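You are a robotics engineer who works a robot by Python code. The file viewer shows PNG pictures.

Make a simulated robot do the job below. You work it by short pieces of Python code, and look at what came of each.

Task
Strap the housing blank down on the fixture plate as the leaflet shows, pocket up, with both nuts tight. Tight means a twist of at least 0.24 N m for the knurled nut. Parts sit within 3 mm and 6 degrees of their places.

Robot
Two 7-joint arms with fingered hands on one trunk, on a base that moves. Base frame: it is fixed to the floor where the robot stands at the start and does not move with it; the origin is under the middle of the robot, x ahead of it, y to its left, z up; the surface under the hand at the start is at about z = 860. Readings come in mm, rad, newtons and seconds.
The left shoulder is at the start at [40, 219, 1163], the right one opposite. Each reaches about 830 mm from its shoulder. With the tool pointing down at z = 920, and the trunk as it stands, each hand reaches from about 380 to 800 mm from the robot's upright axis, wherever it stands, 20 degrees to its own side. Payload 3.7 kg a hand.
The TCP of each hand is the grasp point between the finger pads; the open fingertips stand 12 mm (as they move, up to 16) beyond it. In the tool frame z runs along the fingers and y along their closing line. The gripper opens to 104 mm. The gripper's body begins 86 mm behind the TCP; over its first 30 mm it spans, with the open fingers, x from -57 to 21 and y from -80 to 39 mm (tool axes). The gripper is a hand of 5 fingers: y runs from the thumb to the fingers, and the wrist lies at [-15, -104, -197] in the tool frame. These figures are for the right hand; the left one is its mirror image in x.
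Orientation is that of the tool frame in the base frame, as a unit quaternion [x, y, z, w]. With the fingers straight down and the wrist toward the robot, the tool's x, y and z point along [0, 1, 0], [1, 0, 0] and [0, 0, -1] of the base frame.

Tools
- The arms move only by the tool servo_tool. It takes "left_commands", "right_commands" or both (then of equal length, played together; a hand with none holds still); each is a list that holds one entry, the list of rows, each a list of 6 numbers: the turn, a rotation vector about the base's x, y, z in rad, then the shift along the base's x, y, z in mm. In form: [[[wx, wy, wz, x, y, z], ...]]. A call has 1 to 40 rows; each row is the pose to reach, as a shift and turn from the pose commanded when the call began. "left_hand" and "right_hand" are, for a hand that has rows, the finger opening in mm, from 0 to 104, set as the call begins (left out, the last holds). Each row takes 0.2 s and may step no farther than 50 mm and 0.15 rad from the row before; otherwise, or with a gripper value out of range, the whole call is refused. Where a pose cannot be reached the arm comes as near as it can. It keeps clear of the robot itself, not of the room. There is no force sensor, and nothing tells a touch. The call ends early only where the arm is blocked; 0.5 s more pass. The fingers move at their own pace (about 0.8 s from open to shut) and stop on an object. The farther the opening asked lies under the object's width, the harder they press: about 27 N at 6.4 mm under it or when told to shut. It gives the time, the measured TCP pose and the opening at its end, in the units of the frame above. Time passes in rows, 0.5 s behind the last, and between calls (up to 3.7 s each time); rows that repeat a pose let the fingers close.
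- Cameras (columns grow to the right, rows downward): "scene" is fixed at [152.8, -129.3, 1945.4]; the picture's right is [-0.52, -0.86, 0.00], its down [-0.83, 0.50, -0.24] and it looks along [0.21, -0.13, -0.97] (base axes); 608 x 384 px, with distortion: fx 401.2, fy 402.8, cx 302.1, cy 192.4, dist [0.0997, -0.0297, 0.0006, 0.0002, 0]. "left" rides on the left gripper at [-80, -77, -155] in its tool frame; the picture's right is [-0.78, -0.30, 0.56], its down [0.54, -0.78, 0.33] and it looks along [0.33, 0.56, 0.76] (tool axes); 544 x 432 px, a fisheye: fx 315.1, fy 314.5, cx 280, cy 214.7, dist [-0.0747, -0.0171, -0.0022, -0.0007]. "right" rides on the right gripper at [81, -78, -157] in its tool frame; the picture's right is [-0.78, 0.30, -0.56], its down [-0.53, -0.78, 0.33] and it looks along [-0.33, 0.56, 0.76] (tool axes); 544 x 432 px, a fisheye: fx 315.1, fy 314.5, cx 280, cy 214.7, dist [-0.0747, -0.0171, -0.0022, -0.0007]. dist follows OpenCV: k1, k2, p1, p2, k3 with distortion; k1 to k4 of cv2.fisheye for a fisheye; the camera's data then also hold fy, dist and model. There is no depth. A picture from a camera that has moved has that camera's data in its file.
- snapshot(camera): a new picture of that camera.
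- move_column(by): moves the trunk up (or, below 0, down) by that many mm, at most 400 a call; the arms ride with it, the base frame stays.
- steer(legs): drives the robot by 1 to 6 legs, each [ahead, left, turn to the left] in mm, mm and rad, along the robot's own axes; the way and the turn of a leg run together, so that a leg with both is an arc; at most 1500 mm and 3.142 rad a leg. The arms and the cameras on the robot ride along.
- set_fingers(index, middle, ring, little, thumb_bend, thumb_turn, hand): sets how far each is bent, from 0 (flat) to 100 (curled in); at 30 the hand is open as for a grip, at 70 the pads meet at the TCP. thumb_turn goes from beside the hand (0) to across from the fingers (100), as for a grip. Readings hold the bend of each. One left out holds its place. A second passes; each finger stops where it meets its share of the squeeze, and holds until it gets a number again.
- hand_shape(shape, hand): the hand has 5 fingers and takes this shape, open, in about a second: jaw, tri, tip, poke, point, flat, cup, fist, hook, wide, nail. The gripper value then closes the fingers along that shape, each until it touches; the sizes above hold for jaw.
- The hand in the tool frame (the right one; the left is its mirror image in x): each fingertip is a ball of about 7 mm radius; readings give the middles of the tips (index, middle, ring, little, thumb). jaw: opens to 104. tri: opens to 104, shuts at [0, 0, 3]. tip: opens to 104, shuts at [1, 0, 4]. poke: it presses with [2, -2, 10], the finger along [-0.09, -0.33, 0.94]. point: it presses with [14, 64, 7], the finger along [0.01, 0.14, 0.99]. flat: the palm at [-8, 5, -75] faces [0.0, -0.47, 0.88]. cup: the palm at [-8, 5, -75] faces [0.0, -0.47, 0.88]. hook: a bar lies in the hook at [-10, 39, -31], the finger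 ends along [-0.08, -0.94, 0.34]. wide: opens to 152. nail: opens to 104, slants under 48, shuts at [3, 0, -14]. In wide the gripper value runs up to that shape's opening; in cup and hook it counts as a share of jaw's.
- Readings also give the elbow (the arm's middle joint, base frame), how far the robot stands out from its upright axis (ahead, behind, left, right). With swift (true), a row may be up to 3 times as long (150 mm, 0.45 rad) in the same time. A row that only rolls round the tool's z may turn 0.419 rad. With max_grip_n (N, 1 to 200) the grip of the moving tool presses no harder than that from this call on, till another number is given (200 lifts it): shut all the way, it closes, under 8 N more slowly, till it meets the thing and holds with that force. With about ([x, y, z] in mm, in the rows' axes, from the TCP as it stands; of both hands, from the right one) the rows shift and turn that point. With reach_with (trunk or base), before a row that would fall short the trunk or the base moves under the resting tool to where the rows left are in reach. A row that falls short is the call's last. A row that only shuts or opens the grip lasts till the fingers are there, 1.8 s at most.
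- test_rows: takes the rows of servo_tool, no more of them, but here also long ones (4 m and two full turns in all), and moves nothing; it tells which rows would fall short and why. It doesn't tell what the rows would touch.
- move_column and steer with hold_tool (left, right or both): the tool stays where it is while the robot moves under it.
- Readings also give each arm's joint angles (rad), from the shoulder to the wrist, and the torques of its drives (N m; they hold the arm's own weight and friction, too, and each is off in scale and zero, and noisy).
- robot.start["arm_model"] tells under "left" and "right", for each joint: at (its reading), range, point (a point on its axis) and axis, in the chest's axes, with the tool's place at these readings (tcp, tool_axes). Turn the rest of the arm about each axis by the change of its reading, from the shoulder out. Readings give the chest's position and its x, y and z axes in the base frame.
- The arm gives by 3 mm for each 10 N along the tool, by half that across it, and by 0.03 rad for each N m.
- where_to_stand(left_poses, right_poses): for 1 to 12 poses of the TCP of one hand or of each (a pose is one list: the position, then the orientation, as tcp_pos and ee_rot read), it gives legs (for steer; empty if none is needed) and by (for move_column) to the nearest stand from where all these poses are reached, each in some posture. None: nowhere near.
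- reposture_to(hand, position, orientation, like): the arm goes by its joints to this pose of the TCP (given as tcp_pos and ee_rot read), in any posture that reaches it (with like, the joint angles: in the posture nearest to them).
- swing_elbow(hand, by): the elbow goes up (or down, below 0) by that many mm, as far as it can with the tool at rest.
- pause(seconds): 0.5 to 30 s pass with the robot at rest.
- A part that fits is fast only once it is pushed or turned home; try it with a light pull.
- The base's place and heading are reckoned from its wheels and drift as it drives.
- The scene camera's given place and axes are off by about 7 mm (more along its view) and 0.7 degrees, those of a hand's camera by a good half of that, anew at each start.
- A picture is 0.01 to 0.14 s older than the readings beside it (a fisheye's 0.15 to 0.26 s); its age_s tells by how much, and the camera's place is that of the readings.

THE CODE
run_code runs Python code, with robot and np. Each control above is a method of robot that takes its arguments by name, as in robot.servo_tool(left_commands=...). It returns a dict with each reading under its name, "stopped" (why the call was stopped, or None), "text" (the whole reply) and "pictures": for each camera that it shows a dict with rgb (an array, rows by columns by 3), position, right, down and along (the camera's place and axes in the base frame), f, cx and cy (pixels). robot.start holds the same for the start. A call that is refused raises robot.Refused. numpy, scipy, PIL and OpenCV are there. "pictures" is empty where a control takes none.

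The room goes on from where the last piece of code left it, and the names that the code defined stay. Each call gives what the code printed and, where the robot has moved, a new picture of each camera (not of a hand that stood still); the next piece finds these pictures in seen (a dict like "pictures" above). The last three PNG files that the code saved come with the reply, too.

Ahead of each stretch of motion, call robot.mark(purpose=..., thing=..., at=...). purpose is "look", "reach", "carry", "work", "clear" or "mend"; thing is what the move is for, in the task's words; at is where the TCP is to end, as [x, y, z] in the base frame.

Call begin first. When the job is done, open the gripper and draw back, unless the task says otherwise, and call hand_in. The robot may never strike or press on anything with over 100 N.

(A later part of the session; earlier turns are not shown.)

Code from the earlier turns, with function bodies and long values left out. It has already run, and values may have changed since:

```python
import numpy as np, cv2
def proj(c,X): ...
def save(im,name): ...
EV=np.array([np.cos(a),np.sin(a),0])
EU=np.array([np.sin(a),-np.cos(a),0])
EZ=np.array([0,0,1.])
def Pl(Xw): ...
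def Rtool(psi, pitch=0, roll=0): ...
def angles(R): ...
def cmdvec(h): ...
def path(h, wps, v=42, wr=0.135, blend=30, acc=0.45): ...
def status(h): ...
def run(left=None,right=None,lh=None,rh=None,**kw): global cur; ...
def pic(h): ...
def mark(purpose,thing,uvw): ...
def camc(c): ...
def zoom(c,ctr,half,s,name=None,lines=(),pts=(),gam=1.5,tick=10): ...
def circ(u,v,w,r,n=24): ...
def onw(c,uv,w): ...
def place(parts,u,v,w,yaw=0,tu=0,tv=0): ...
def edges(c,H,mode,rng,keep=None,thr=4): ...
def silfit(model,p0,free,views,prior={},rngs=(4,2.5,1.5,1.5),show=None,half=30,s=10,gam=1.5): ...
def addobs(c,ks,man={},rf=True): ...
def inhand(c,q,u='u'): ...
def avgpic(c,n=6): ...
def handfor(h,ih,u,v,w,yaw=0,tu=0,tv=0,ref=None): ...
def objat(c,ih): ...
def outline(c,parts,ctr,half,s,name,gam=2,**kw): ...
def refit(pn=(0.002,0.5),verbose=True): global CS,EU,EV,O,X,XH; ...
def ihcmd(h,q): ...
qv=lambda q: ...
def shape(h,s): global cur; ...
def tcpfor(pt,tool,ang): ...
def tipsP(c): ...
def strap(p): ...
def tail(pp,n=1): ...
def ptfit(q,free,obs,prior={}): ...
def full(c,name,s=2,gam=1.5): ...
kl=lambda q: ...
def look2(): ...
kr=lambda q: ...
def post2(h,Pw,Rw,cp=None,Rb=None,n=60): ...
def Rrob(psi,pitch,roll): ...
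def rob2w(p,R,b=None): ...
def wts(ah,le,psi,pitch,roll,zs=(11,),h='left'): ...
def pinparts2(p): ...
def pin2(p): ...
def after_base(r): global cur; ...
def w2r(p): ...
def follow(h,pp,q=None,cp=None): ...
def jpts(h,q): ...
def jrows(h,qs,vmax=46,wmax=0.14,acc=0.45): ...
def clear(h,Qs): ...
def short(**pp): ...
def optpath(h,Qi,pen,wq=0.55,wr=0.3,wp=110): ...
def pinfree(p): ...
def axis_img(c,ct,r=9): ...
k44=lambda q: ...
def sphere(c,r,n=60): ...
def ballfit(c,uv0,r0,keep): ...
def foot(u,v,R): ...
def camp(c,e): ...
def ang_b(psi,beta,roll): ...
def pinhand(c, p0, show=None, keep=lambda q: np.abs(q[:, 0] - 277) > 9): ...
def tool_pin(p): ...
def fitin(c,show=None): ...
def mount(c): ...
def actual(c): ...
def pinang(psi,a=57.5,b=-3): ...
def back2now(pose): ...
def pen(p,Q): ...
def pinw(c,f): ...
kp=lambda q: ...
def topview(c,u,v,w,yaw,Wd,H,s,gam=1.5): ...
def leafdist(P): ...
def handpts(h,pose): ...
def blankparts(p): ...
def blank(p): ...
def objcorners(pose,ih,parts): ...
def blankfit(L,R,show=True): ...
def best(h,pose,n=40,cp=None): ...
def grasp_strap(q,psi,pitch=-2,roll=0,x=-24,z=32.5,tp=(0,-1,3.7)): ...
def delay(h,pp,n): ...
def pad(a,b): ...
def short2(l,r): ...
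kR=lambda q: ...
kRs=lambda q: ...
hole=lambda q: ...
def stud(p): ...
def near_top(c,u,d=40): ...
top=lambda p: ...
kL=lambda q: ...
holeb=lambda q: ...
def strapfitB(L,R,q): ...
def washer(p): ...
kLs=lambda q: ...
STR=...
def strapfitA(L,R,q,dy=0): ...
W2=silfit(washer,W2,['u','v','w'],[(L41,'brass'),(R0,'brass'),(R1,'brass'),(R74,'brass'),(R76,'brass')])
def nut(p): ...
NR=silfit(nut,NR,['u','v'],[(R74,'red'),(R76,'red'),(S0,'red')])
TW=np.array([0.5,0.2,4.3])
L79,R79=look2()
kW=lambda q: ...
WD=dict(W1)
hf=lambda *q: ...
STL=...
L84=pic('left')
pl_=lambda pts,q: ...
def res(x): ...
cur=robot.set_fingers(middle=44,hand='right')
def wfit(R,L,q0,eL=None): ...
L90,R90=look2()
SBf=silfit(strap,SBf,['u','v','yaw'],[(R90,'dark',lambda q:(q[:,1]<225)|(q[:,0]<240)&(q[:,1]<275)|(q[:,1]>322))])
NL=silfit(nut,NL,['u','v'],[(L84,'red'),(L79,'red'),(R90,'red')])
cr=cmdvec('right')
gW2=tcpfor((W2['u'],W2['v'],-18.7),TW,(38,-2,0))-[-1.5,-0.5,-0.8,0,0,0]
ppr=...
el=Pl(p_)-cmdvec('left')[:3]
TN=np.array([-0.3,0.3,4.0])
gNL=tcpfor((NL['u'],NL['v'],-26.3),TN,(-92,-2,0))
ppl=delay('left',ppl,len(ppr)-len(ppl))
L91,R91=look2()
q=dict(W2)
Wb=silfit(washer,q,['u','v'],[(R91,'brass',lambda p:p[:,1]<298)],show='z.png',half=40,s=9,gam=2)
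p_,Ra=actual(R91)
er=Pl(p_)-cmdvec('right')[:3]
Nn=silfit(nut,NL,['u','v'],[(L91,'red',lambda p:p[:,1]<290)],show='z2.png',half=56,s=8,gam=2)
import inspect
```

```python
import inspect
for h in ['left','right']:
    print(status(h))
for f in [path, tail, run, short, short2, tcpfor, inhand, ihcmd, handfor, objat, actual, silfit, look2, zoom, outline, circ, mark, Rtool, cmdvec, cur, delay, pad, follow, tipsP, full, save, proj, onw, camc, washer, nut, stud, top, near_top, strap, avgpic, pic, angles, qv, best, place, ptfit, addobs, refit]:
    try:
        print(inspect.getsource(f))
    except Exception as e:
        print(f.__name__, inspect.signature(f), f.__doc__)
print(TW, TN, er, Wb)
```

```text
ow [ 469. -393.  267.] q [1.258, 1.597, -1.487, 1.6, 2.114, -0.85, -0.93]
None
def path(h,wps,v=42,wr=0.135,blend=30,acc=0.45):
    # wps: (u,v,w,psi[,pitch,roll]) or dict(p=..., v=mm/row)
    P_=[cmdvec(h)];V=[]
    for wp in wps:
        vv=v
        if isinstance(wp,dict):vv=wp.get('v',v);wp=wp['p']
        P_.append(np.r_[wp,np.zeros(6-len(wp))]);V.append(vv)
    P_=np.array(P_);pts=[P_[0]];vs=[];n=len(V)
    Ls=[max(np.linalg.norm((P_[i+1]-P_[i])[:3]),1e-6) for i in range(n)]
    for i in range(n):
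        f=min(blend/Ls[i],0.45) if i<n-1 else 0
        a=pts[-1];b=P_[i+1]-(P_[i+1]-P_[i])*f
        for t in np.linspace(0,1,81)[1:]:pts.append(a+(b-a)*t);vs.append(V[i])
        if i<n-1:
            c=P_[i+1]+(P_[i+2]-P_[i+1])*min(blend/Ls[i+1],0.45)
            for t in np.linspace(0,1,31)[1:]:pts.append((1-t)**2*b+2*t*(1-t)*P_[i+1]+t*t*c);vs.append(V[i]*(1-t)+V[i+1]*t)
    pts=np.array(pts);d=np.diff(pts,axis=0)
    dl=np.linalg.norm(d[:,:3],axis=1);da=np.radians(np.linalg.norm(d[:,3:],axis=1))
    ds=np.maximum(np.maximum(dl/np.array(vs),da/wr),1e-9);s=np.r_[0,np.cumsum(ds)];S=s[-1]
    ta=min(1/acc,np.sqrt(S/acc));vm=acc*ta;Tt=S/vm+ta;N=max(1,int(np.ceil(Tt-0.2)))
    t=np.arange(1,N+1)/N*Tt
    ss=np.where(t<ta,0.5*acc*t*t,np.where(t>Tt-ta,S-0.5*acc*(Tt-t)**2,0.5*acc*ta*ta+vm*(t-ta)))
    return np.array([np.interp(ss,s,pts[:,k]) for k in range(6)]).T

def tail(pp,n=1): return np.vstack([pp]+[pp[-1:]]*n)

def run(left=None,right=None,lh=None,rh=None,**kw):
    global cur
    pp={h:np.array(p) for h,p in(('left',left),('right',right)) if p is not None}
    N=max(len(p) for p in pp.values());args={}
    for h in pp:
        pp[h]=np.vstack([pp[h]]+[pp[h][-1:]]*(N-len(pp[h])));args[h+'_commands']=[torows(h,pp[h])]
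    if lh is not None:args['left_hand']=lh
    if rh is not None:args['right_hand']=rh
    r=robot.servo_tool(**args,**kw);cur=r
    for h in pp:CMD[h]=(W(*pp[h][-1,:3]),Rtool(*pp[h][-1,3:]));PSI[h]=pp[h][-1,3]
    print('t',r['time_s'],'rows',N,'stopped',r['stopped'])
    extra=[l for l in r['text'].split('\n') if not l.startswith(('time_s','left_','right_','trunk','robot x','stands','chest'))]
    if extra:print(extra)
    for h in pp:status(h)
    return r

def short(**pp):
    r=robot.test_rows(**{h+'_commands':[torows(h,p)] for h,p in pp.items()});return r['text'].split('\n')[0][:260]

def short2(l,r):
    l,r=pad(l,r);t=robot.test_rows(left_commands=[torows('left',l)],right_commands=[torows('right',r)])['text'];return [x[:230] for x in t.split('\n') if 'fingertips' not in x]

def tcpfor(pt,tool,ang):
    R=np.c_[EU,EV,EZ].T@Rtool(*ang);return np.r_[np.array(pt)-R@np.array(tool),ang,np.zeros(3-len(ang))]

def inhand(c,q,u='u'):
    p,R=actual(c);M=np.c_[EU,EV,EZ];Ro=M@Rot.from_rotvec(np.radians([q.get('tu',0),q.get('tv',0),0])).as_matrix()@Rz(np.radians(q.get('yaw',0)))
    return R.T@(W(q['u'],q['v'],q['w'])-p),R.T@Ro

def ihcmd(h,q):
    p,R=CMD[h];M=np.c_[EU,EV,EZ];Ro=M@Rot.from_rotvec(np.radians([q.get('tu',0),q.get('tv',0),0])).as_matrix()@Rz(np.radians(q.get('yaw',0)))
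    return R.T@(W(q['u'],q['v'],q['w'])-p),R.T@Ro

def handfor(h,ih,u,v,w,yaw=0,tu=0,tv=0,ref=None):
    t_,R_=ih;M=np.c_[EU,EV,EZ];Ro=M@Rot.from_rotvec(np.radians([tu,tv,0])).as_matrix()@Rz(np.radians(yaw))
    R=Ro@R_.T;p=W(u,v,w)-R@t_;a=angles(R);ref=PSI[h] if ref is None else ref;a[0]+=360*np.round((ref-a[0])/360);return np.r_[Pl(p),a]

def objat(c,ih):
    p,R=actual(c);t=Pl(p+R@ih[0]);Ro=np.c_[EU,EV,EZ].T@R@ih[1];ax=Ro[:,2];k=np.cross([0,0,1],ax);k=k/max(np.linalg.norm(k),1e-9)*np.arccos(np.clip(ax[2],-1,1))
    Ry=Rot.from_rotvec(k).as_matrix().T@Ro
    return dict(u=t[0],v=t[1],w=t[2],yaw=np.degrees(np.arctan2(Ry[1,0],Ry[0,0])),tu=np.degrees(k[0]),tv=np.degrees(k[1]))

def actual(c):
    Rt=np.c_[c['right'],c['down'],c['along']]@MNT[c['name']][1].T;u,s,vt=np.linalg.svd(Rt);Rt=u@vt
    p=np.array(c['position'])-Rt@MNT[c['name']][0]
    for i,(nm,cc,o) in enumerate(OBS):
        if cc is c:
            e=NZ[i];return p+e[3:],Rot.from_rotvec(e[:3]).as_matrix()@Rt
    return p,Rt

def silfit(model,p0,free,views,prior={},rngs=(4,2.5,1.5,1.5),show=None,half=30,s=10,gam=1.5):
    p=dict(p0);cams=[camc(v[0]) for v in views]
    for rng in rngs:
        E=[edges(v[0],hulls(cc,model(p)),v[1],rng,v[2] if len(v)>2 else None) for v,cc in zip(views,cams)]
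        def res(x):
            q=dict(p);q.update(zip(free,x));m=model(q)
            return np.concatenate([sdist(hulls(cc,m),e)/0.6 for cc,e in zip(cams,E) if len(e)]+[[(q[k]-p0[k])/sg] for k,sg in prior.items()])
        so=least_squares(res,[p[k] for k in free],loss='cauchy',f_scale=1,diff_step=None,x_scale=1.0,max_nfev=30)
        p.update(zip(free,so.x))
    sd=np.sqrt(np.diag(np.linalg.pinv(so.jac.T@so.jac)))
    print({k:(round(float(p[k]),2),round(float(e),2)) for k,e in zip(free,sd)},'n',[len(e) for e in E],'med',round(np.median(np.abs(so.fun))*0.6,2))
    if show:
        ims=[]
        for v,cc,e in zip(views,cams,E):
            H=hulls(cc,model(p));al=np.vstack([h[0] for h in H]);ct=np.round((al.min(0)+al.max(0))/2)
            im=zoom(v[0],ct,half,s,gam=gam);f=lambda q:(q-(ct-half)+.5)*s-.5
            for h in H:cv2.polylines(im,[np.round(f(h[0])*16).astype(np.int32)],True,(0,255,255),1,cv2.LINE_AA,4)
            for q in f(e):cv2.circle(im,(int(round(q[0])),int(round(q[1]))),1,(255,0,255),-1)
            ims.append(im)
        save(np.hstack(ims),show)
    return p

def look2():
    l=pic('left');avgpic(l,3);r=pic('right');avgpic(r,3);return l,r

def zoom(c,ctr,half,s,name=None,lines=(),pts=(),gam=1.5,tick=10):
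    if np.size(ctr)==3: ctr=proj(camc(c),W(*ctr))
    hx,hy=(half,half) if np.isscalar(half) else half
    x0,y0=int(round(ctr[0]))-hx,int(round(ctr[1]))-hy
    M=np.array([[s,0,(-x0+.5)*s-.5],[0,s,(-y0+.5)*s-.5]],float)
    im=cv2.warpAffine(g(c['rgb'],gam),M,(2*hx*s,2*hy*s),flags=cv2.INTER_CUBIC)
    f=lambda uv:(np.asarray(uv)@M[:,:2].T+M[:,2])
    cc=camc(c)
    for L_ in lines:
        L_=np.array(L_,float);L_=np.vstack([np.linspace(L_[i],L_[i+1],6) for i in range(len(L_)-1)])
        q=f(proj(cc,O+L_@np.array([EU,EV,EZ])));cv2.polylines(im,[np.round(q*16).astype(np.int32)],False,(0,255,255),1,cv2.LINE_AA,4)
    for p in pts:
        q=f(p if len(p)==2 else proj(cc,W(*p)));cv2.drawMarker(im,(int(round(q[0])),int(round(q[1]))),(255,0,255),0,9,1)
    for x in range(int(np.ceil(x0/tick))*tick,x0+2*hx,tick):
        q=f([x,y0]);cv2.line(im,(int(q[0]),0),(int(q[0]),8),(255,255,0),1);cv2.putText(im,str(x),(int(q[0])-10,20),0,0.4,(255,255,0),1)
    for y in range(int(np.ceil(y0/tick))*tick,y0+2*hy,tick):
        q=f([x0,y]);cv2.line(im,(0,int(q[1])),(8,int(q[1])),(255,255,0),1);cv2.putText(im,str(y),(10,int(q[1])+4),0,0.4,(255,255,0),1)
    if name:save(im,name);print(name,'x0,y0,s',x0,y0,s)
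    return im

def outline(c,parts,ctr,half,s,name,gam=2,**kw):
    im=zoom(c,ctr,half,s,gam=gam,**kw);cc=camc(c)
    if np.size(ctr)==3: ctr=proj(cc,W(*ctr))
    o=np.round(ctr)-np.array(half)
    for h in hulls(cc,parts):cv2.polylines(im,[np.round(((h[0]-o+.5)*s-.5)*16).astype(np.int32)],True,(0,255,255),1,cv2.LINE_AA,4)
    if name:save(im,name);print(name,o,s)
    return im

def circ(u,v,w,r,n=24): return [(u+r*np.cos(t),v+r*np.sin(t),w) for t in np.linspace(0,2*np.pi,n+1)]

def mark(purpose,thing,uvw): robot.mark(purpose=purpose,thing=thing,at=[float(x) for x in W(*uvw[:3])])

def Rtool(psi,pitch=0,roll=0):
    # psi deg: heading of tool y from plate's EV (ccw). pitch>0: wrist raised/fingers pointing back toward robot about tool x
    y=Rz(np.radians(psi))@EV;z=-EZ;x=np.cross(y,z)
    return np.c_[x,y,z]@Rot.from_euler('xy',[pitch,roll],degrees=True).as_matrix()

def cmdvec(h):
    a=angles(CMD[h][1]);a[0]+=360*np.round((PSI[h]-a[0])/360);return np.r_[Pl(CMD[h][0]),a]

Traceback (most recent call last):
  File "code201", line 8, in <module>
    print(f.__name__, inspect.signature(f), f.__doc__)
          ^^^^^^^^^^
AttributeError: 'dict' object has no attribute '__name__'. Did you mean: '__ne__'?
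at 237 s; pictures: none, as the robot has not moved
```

```python
for h in ['left','right']:
    status(h)
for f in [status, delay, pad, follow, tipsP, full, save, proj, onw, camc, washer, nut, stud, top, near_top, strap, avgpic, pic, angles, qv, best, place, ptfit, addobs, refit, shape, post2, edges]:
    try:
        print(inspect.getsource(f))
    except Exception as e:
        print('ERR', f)
print(TW, TN, er, Wb)
print(STL,STR,NL,NR,WD)
```

```text
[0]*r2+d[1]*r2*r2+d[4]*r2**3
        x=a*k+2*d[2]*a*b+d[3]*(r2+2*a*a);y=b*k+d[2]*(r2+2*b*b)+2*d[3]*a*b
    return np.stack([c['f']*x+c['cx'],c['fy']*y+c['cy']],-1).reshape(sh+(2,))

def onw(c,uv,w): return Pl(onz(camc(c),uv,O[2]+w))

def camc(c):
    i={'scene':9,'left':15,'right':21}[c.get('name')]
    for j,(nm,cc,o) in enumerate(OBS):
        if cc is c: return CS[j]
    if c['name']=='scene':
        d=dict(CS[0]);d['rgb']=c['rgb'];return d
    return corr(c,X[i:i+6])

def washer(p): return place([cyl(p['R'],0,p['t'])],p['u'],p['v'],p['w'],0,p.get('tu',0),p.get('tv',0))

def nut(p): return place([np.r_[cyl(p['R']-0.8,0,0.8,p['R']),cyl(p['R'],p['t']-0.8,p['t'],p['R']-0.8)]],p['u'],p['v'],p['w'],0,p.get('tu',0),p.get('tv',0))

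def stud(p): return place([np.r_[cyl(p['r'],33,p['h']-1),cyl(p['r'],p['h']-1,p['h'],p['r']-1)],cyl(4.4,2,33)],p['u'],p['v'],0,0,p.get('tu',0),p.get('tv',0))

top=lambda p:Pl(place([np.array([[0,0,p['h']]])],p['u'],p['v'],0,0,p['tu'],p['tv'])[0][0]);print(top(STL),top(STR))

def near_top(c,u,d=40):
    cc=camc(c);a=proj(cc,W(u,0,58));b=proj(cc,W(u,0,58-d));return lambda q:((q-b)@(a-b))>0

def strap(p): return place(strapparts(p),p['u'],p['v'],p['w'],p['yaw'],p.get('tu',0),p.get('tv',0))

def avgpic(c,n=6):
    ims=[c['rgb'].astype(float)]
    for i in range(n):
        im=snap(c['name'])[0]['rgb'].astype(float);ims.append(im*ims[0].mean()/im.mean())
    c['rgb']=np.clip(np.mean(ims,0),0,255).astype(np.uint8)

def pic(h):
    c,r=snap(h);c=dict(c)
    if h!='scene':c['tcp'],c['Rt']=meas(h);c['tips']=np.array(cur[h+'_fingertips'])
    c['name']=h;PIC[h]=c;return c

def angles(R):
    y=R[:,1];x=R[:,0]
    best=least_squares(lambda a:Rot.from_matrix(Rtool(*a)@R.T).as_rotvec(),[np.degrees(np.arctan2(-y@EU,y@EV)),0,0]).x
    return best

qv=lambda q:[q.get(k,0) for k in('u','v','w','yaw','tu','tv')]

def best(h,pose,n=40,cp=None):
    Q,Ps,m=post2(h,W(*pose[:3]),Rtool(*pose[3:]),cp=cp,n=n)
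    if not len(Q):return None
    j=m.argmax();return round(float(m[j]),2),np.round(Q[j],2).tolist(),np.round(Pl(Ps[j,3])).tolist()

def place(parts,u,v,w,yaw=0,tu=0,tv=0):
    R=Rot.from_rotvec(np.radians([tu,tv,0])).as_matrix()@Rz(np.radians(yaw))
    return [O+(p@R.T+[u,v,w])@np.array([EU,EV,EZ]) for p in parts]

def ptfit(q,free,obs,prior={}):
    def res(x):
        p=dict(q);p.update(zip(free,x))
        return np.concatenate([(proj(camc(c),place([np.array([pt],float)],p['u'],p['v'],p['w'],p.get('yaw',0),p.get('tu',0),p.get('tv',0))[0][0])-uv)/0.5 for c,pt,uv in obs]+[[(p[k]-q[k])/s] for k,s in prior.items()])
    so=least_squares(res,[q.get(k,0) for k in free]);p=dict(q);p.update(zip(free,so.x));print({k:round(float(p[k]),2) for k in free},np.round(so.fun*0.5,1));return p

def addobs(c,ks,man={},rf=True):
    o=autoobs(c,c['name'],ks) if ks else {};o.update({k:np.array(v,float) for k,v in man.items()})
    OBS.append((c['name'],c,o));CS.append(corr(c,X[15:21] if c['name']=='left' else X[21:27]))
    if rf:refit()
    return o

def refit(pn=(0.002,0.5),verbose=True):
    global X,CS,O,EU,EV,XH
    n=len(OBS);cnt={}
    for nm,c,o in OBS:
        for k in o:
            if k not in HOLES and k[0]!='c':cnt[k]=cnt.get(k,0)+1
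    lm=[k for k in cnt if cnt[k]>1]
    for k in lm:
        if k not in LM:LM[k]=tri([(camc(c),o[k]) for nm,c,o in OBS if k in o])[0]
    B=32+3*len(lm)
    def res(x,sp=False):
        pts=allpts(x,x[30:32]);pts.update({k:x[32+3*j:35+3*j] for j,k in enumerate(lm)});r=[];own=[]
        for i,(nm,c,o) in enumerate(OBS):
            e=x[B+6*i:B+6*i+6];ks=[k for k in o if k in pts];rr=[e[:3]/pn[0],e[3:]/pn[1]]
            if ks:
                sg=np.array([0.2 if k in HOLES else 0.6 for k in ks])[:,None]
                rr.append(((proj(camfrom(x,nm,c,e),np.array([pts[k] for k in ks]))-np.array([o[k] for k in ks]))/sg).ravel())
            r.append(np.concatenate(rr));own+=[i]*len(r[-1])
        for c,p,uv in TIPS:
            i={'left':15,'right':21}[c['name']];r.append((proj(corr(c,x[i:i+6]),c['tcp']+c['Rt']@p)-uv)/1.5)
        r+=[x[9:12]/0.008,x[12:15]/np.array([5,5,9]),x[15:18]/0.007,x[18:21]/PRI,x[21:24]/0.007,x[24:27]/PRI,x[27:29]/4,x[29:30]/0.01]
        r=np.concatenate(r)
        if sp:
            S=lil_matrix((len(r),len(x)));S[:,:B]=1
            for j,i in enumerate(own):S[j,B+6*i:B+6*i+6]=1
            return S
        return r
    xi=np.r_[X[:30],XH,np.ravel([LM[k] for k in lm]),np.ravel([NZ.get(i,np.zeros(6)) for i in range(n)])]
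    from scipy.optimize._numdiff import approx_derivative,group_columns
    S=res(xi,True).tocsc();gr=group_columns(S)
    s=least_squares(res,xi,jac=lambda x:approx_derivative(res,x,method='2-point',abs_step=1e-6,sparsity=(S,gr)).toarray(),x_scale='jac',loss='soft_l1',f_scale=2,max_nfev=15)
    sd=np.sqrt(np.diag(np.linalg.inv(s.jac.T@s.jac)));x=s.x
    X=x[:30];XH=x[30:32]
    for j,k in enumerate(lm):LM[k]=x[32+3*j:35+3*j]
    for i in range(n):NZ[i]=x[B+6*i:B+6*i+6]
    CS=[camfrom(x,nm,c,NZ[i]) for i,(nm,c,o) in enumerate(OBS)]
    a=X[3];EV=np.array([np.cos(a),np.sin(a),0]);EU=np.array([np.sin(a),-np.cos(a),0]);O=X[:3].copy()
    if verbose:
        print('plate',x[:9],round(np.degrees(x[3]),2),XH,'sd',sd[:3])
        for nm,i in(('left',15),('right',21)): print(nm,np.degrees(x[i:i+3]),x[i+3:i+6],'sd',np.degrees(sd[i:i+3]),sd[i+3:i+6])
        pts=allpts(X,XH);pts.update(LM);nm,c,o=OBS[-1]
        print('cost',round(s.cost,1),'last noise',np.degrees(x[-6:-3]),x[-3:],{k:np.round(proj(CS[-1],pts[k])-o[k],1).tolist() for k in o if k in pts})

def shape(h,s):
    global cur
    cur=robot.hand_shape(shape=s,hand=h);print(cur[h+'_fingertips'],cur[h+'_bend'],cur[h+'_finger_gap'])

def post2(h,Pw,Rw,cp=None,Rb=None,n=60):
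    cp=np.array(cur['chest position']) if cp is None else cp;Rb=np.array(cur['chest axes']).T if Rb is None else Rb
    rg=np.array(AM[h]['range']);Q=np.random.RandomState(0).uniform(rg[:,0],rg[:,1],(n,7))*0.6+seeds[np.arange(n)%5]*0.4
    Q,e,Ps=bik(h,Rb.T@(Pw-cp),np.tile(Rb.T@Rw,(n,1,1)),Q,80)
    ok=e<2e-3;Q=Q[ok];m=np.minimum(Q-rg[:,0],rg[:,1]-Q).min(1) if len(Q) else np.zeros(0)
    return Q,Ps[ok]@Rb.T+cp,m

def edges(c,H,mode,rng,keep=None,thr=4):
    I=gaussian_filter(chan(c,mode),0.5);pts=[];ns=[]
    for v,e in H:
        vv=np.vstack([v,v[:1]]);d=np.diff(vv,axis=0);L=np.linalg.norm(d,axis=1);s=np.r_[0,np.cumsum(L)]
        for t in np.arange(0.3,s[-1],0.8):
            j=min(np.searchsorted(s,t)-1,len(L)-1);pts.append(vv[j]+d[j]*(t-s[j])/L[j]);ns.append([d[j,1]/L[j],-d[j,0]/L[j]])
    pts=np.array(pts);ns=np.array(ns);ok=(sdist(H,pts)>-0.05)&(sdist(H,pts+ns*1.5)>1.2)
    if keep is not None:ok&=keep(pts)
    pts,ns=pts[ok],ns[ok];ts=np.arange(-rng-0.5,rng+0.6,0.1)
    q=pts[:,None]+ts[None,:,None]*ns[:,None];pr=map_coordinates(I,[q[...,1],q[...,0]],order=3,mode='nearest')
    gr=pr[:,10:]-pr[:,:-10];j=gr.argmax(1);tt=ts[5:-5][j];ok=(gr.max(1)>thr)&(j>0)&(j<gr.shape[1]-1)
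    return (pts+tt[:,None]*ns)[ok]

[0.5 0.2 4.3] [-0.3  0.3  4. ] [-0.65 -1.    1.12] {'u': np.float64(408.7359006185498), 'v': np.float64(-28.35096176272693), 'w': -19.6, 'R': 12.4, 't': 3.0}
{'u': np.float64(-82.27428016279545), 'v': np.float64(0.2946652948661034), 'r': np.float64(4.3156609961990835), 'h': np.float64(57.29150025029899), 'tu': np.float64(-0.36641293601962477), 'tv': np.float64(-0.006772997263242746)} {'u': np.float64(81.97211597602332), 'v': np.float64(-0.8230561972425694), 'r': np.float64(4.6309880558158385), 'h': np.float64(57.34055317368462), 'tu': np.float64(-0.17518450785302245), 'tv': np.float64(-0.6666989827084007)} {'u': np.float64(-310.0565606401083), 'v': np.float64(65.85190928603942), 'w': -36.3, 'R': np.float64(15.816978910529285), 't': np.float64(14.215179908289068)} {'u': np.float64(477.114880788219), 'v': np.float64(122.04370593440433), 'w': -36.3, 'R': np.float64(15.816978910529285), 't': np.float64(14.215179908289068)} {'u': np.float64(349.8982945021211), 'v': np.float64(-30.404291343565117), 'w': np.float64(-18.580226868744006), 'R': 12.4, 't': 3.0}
at 237 s; pictures: none, as the robot has not moved
```

```python
for h in ['left','right']:
    status(h)
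print(cmdvec('left'),cmdvec('right'))
full(L91,'a.png');full(R91,'b.png')
outline(R91,washer(Wb),(Wb['u'],Wb['v'],-18),40,10,'c.png')
```

```text
left at [-310.78   66.18  -20.63] [-92.14  -2.2    0.09] err [-0.14  0.64  1.03] [ 0.08 -0.21 -0.14] gap 48.6 elbow [-517. -194.  201.] q [1.208, 0.869, -1.299, 1.274, 2.018, -1.288, -1.344]
right at [410.3  -30.32   7.67] [37.99 -1.92 -0.29] err [-1.44 -0.45 -0.71] [ 0.12 -0.28 -0.01] gap 40.4 elbow [ 469. -393.  267.] q [1.258, 1.597, -1.487, 1.6, 2.114, -0.85, -0.93]
[-310.64   65.54  -21.66  -92.     -2.     -0.  ] [411.74 -29.87   8.39  38.    -2.    -0.  ]
c.png [221. 238.] 10
at 237 s; pictures: a.png, b.png, c.png
```

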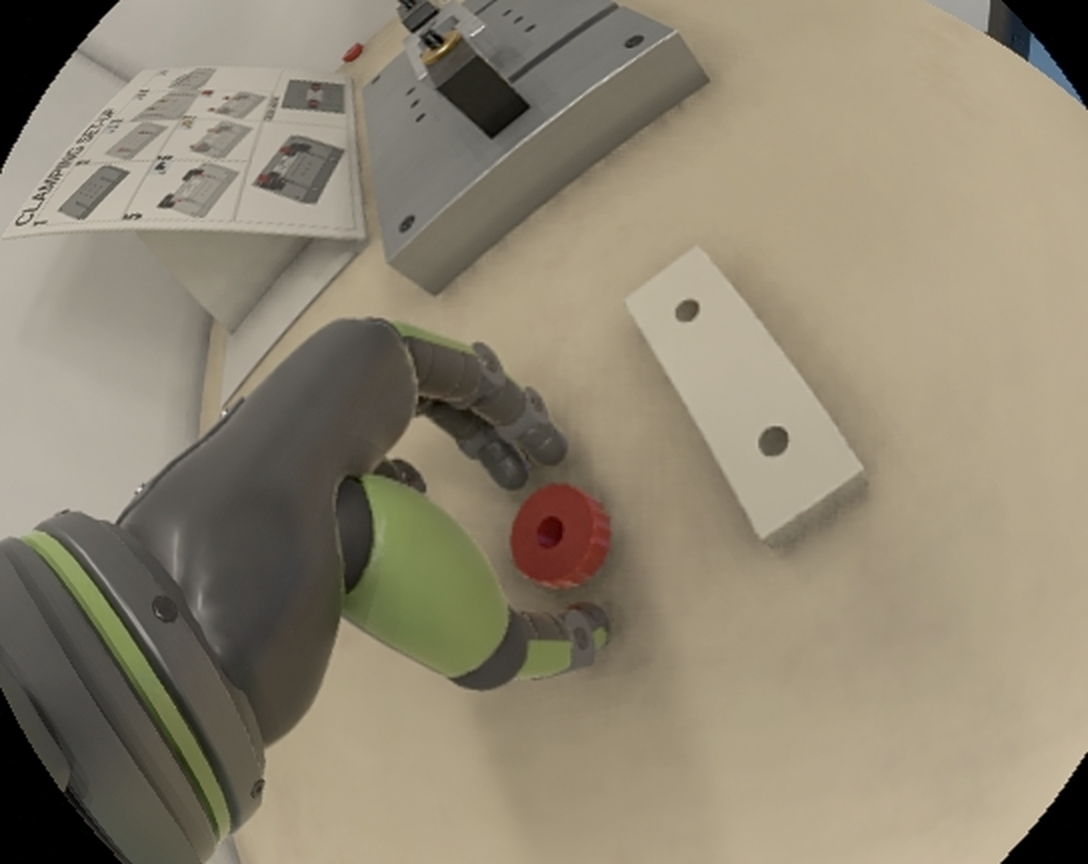

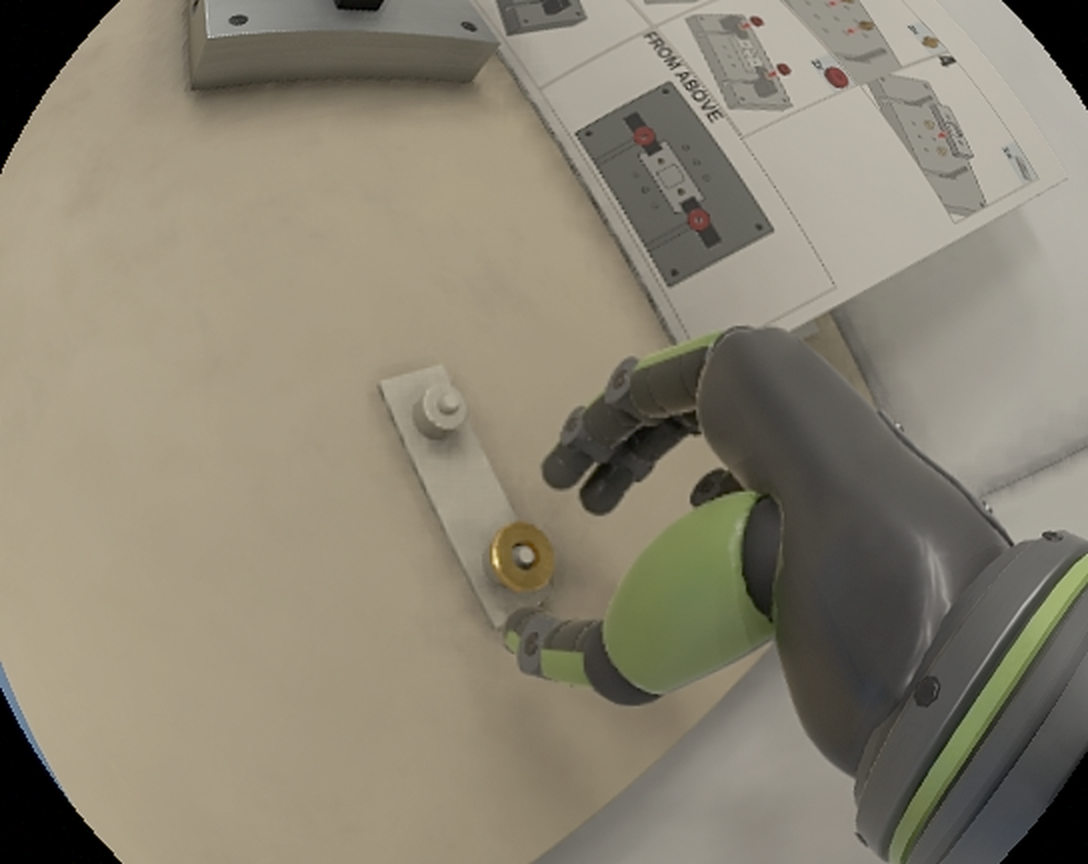

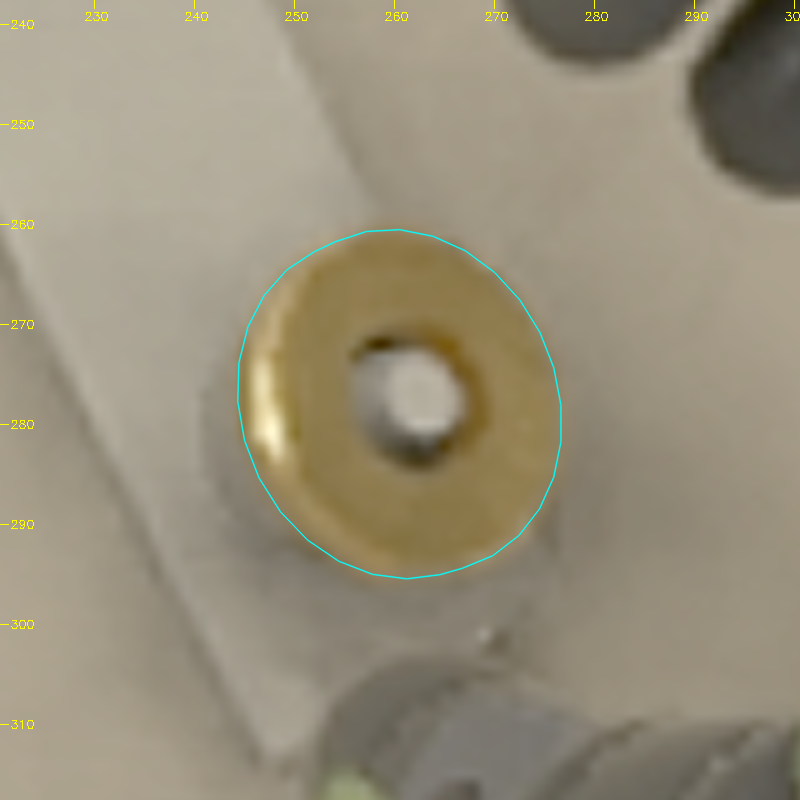

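```python
tg=tcpfor((Wb['u'],Wb['v'],-18.7),TW,(38,-2,0));print(tg)
tg[:3]-=er;print(tg)
mark('reach','brass washer',tg)
pp=tail(path('right',[tg],v=12))
print(short(right=pp))
run(right=pp)
R92=pic('right');avgpic(R92,3)
Wc=silfit(washer,dict(Wb),['u','v','w'],[(R92,'brass'),(R91,'brass')],prior={'w':1},show='a.png')
print(inhand(R92,Wc)[0],Pl(actual(R92)[0])-cmdvec('right')[:3],R92['tips'])
zoom(R92,(275,275),70,6,'b.png')
```

```text
[409.35 -28.32 -14.41  38.    -2.     0.  ]
[409.99 -27.31 -15.53  38.    -2.     0.  ]
every row is in reach
t 237.9 rows 6 stopped None
["right joints allow a turn about the tool's z of: [0.349, -2.443]"]
right at [408.05 -27.74 -16.93] [37.99 -2.11 -0.16] err [-1.94 -0.43 -1.39] [ 0.18 -0.06 -0.01] gap 40.4 elbow [ 467. -385.  265.] q [1.216, 1.567, -1.515, 1.576, 2.142, -0.787, -0.974]
{'u': (408.73, 0.08), 'v': (-28.61, 0.37), 'w': (-19.24, 0.56)} n [31, 132] med 0.19
[1.61 0.43 2.89] [ 0.32 -0.73 -0.82] [[  8.1  26.5   4.4]
 [ -8.5  27.1   3.6]
 [-25.1  -7.1 -56.3]
 [-37.5  -8.2 -62.6]
 [  0.1 -27.6   2.9]]
b.png x0,y0,s 205 205 6
at 238 s; pictures: scene, right, a.png, b.png
```

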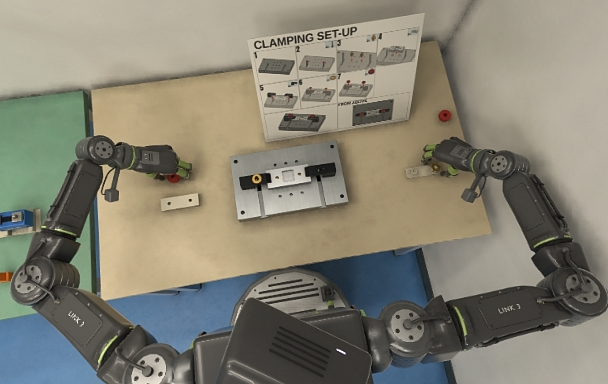

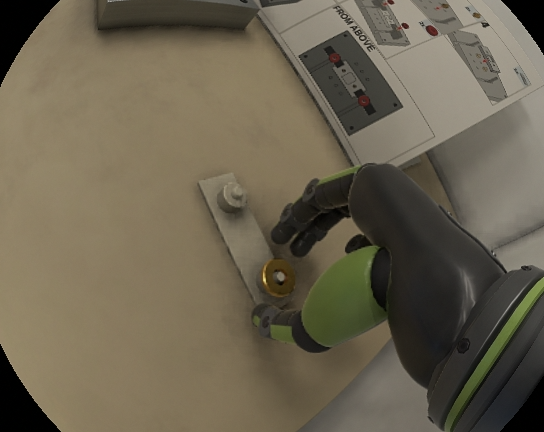

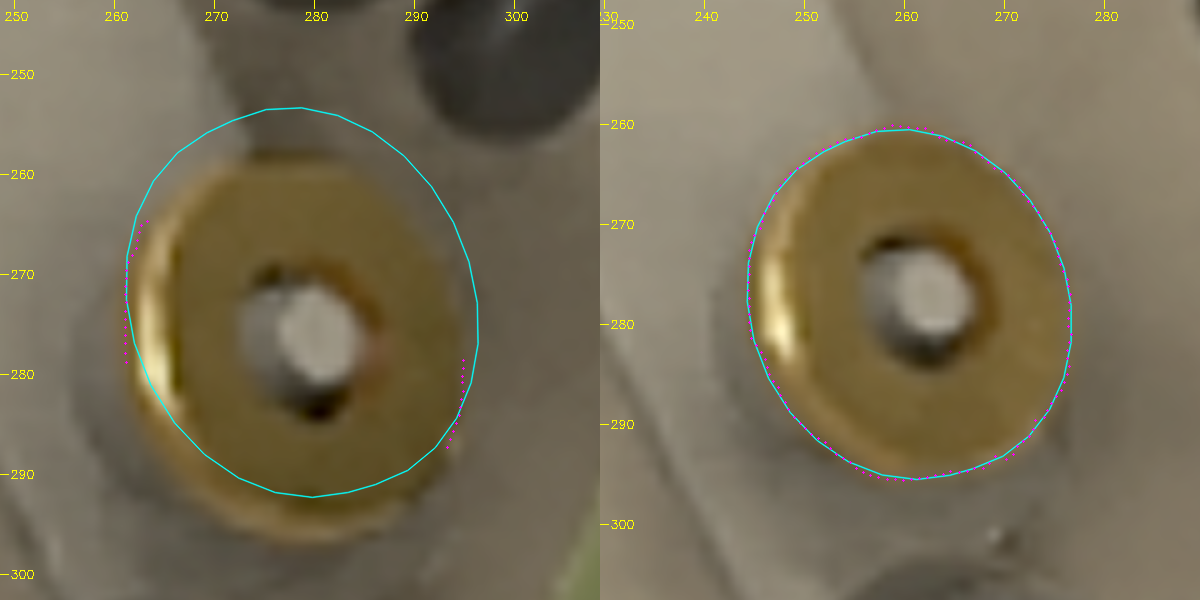

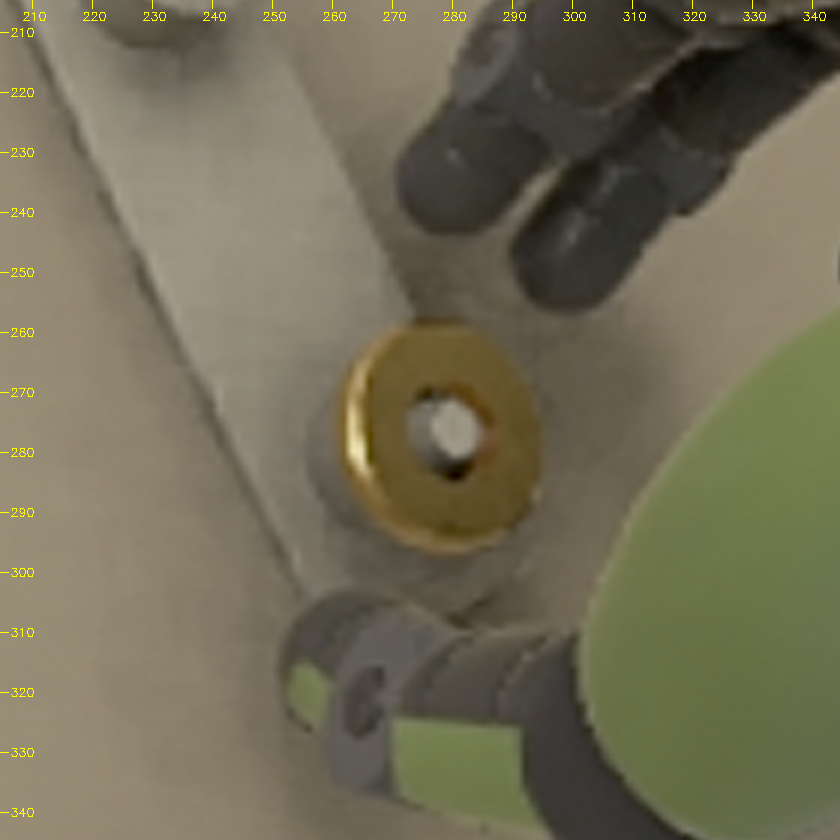

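```python
q=dict(Wb);pp_=onw(R92,(278,277),-18);q['u'],q['v']=pp_[:2]
Wc=silfit(washer,q,['u','v'],[(R92,'brass')],show='a.png')
print(inhand(R92,Wc)[0])
Wd=silfit(washer,Wc,['u','v','w'],[(R92,'brass')],show='b.png')
print(inhand(R92,Wd)[0])
for c in (R91,R92):
    p,R=actual(c);print(Pl(p),angles(R),Pl(c['tcp']),angles(c['Rt']))
```

```text
{'u': (410.94, 0.07), 'v': (-30.55, 0.09)} n [146] med 0.4
[ 1.06 -2.46  3.16]
{'u': (411.13, 0.09), 'v': (-28.72, 0.47), 'w': (-22.12, 0.65)} n [143] med 0.3
[-0.21 -1.23  5.73]
[411.09 -30.87   9.51] [38.09 -1.96 -0.17] [410.3  -30.32   7.67] [37.99 -1.92 -0.29]
[410.32 -28.04 -16.35] [38.07 -1.95 -0.15] [408.05 -27.74 -16.93] [37.99 -2.11 -0.16]
at 238 s; pictures: a.png, b.png
```

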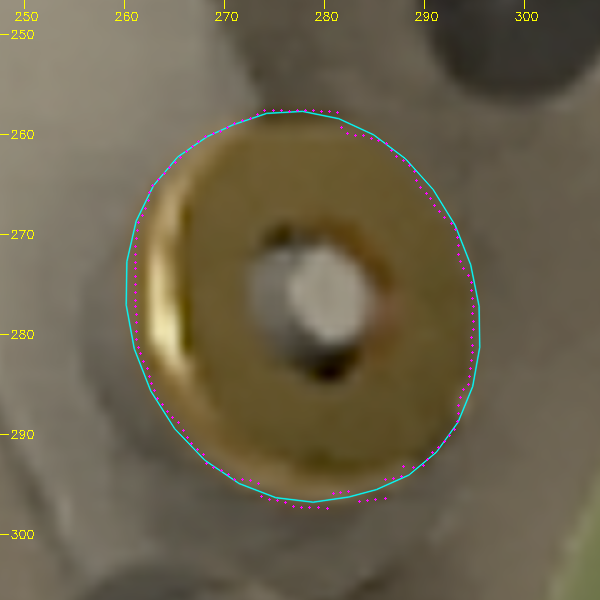

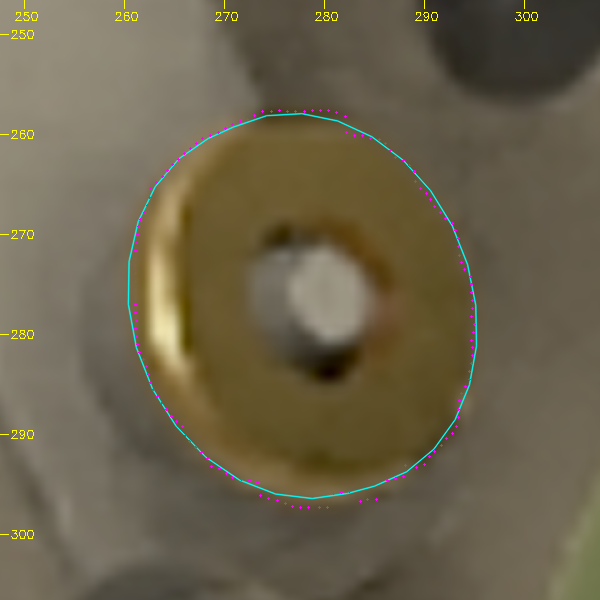

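```python
c0=cmdvec('right');tg=c0.copy();tg[:3]+=[0.9,-1.2,0.7]
mark('reach','brass washer',tg)
run(right=[tg]*5,rh=0,max_grip_n=5)
R93=pic('right');avgpic(R93,3);print(R93['tips'])
Wc=silfit(washer,Wc,['u','v','w'],[(R93,'brass')],show='a.png')
print(inhand(R93,Wc)[0])
zoom(R93,(275,275),70,6,'b.png')
```

```text
t 239.4 rows 5 stopped None
["right joints allow a turn about the tool's z of: [0.349, -2.443]"]
right at [408.41 -28.68 -15.83] [37.99 -2.11 -0.16] err [-2.49 -0.16 -0.99] [ 0.18 -0.06 -0.01] gap 17.5 elbow [ 469. -390.  266.] q [1.216, 1.571, -1.515, 1.58, 2.142, -0.789, -0.976]
[[  8.6  11.6   4.4]
 [ -8.9  13.9   3.6]
 [-25.1  -7.1 -56.3]
 [-37.5  -8.2 -62.6]
 [ -0.1 -22.    3.1]]
{'u': (411.29, 0.1), 'v': (-29.75, 0.48), 'w': (-21.12, 0.66)} n [137] med 0.3
[-0.59 -1.95  5.7 ]
b.png x0,y0,s 205 205 6
at 239 s; pictures: scene, right, a.png, b.png
```

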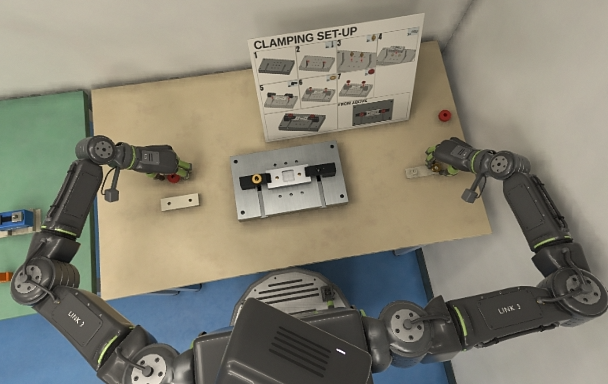

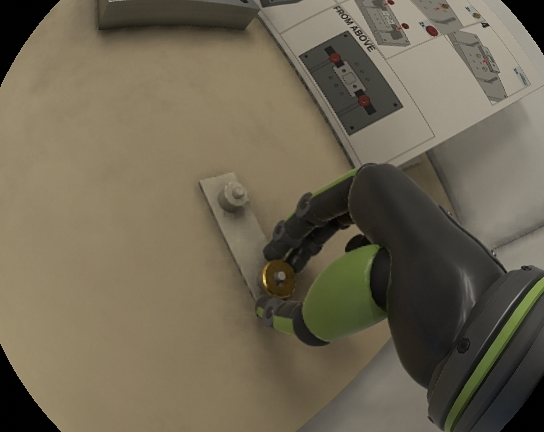

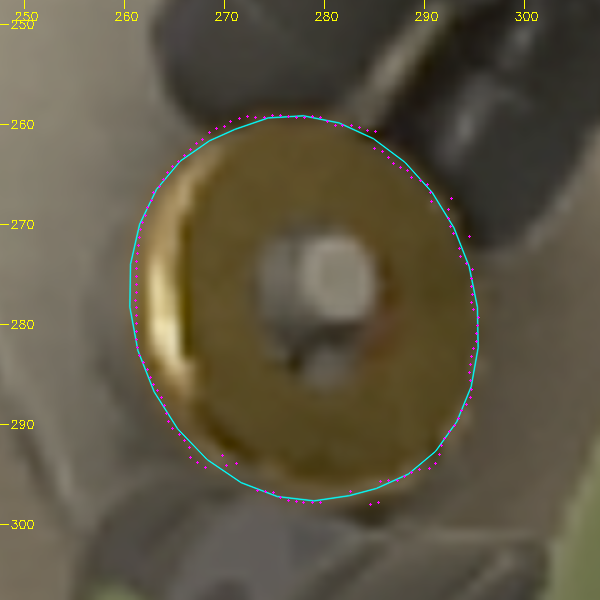

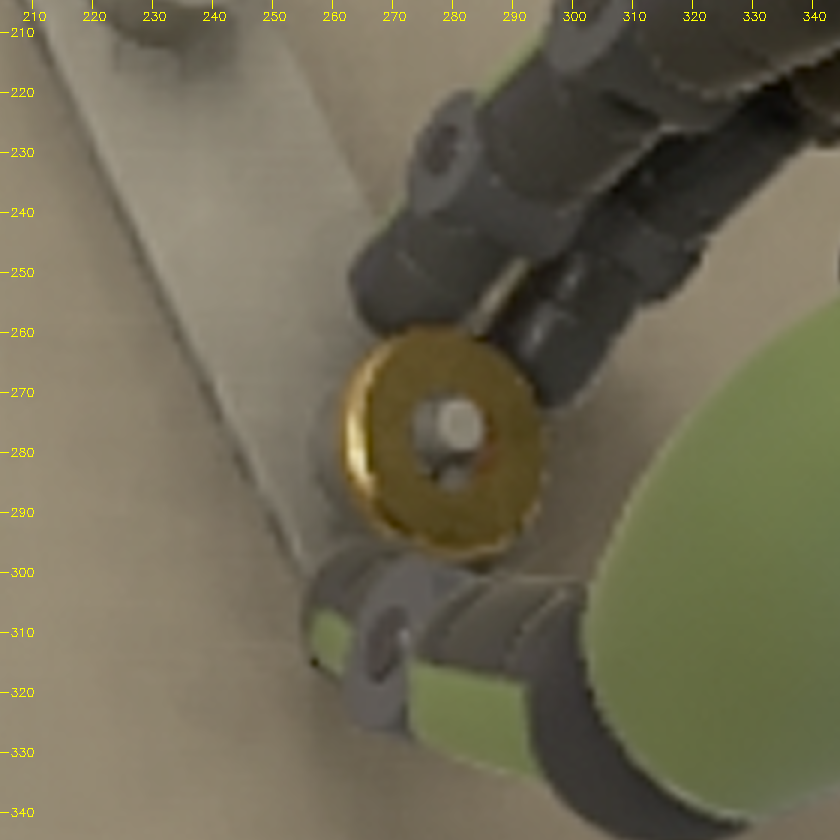

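```python
c0=cmdvec('right');tg=c0.copy();tg[:3]+=[-0.3,0.4,30]
mark('carry','brass washer',tg)
pr=tail(path('right',[tg],v=9))
run(right=pr,left=[cmdvec('left')]*len(pr),lh=0,max_grip_n=5)
L94,R94=look2();print(R94['tips'],L94['tips'])
q=objat(R94,inhand(R93,Wc));q.update(R=12.4,t=3.0)
We=silfit(washer,q,['u','v','w','tu','tv'],[(R94,'brass')],prior={'tu':5,'tv':5},show='a.png')
print(inhand(R94,We)[0])
Ne=silfit(nut,dict(NL),['u','v','w'],[(L94,'red')],show='c.png');print(inhand(L94,Ne)[0])
save(np.hstack([zoom(L94,(280,275),60,5),zoom(R94,(275,275),60,5)]),'b.png')
```

```text
t 241.2 rows 7 stopped None
["left joints allow a turn about the tool's z of: [1.92, -3.84]", "right joints allow a turn about the tool's z of: [3.316, -2.443]"]
left at [-310.88   66.14  -20.53] [-92.14  -2.2    0.09] err [-0.24  0.6   1.13] [ 0.08 -0.21 -0.14] gap 26.8 elbow [-517. -194.  201.] q [1.208, 0.869, -1.299, 1.276, 2.018, -1.288, -1.344]
right at [408.43 -29.31  14.17] [37.99 -2.11 -0.16] err [-2.17 -1.2  -0.99] [ 0.18 -0.06 -0.01] gap 17.4 elbow [ 468. -395.  272.] q [1.25, 1.593, -1.461, 1.606, 2.098, -0.86, -0.906]
[[  7.7  11.6   3.9]
 [ -8.1  12.6   4.3]
 [-24.7  -5.5 -60.5]
 [-35.8  -7.4 -67. ]
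 [ -0.8 -19.9   2. ]] [[ -9.6  18.5   4. ]
 [  9.9  18.2   4.2]
 [ 25.2  -6.1 -61.6]
 [ 35.4  -7.7 -67.2]
 [  0.2 -24.2   3.1]]
{'u': (409.76, 0.12), 'v': (-28.43, 0.74), 'w': (9.33, 0.98), 'tu': (-0.92, 0.92), 'tv': (3.83, 1.15)} n [124] med 0.12
[-0.89 -1.68  4.77]
{'u': (-312.8, 0.26), 'v': (63.51, 0.21), 'w': (-34.55, 0.42)} n [164] med 0.25
[-0.68 -2.75 12.26]
at 241 s; pictures: scene, right, left, a.png, c.png, b.png
```

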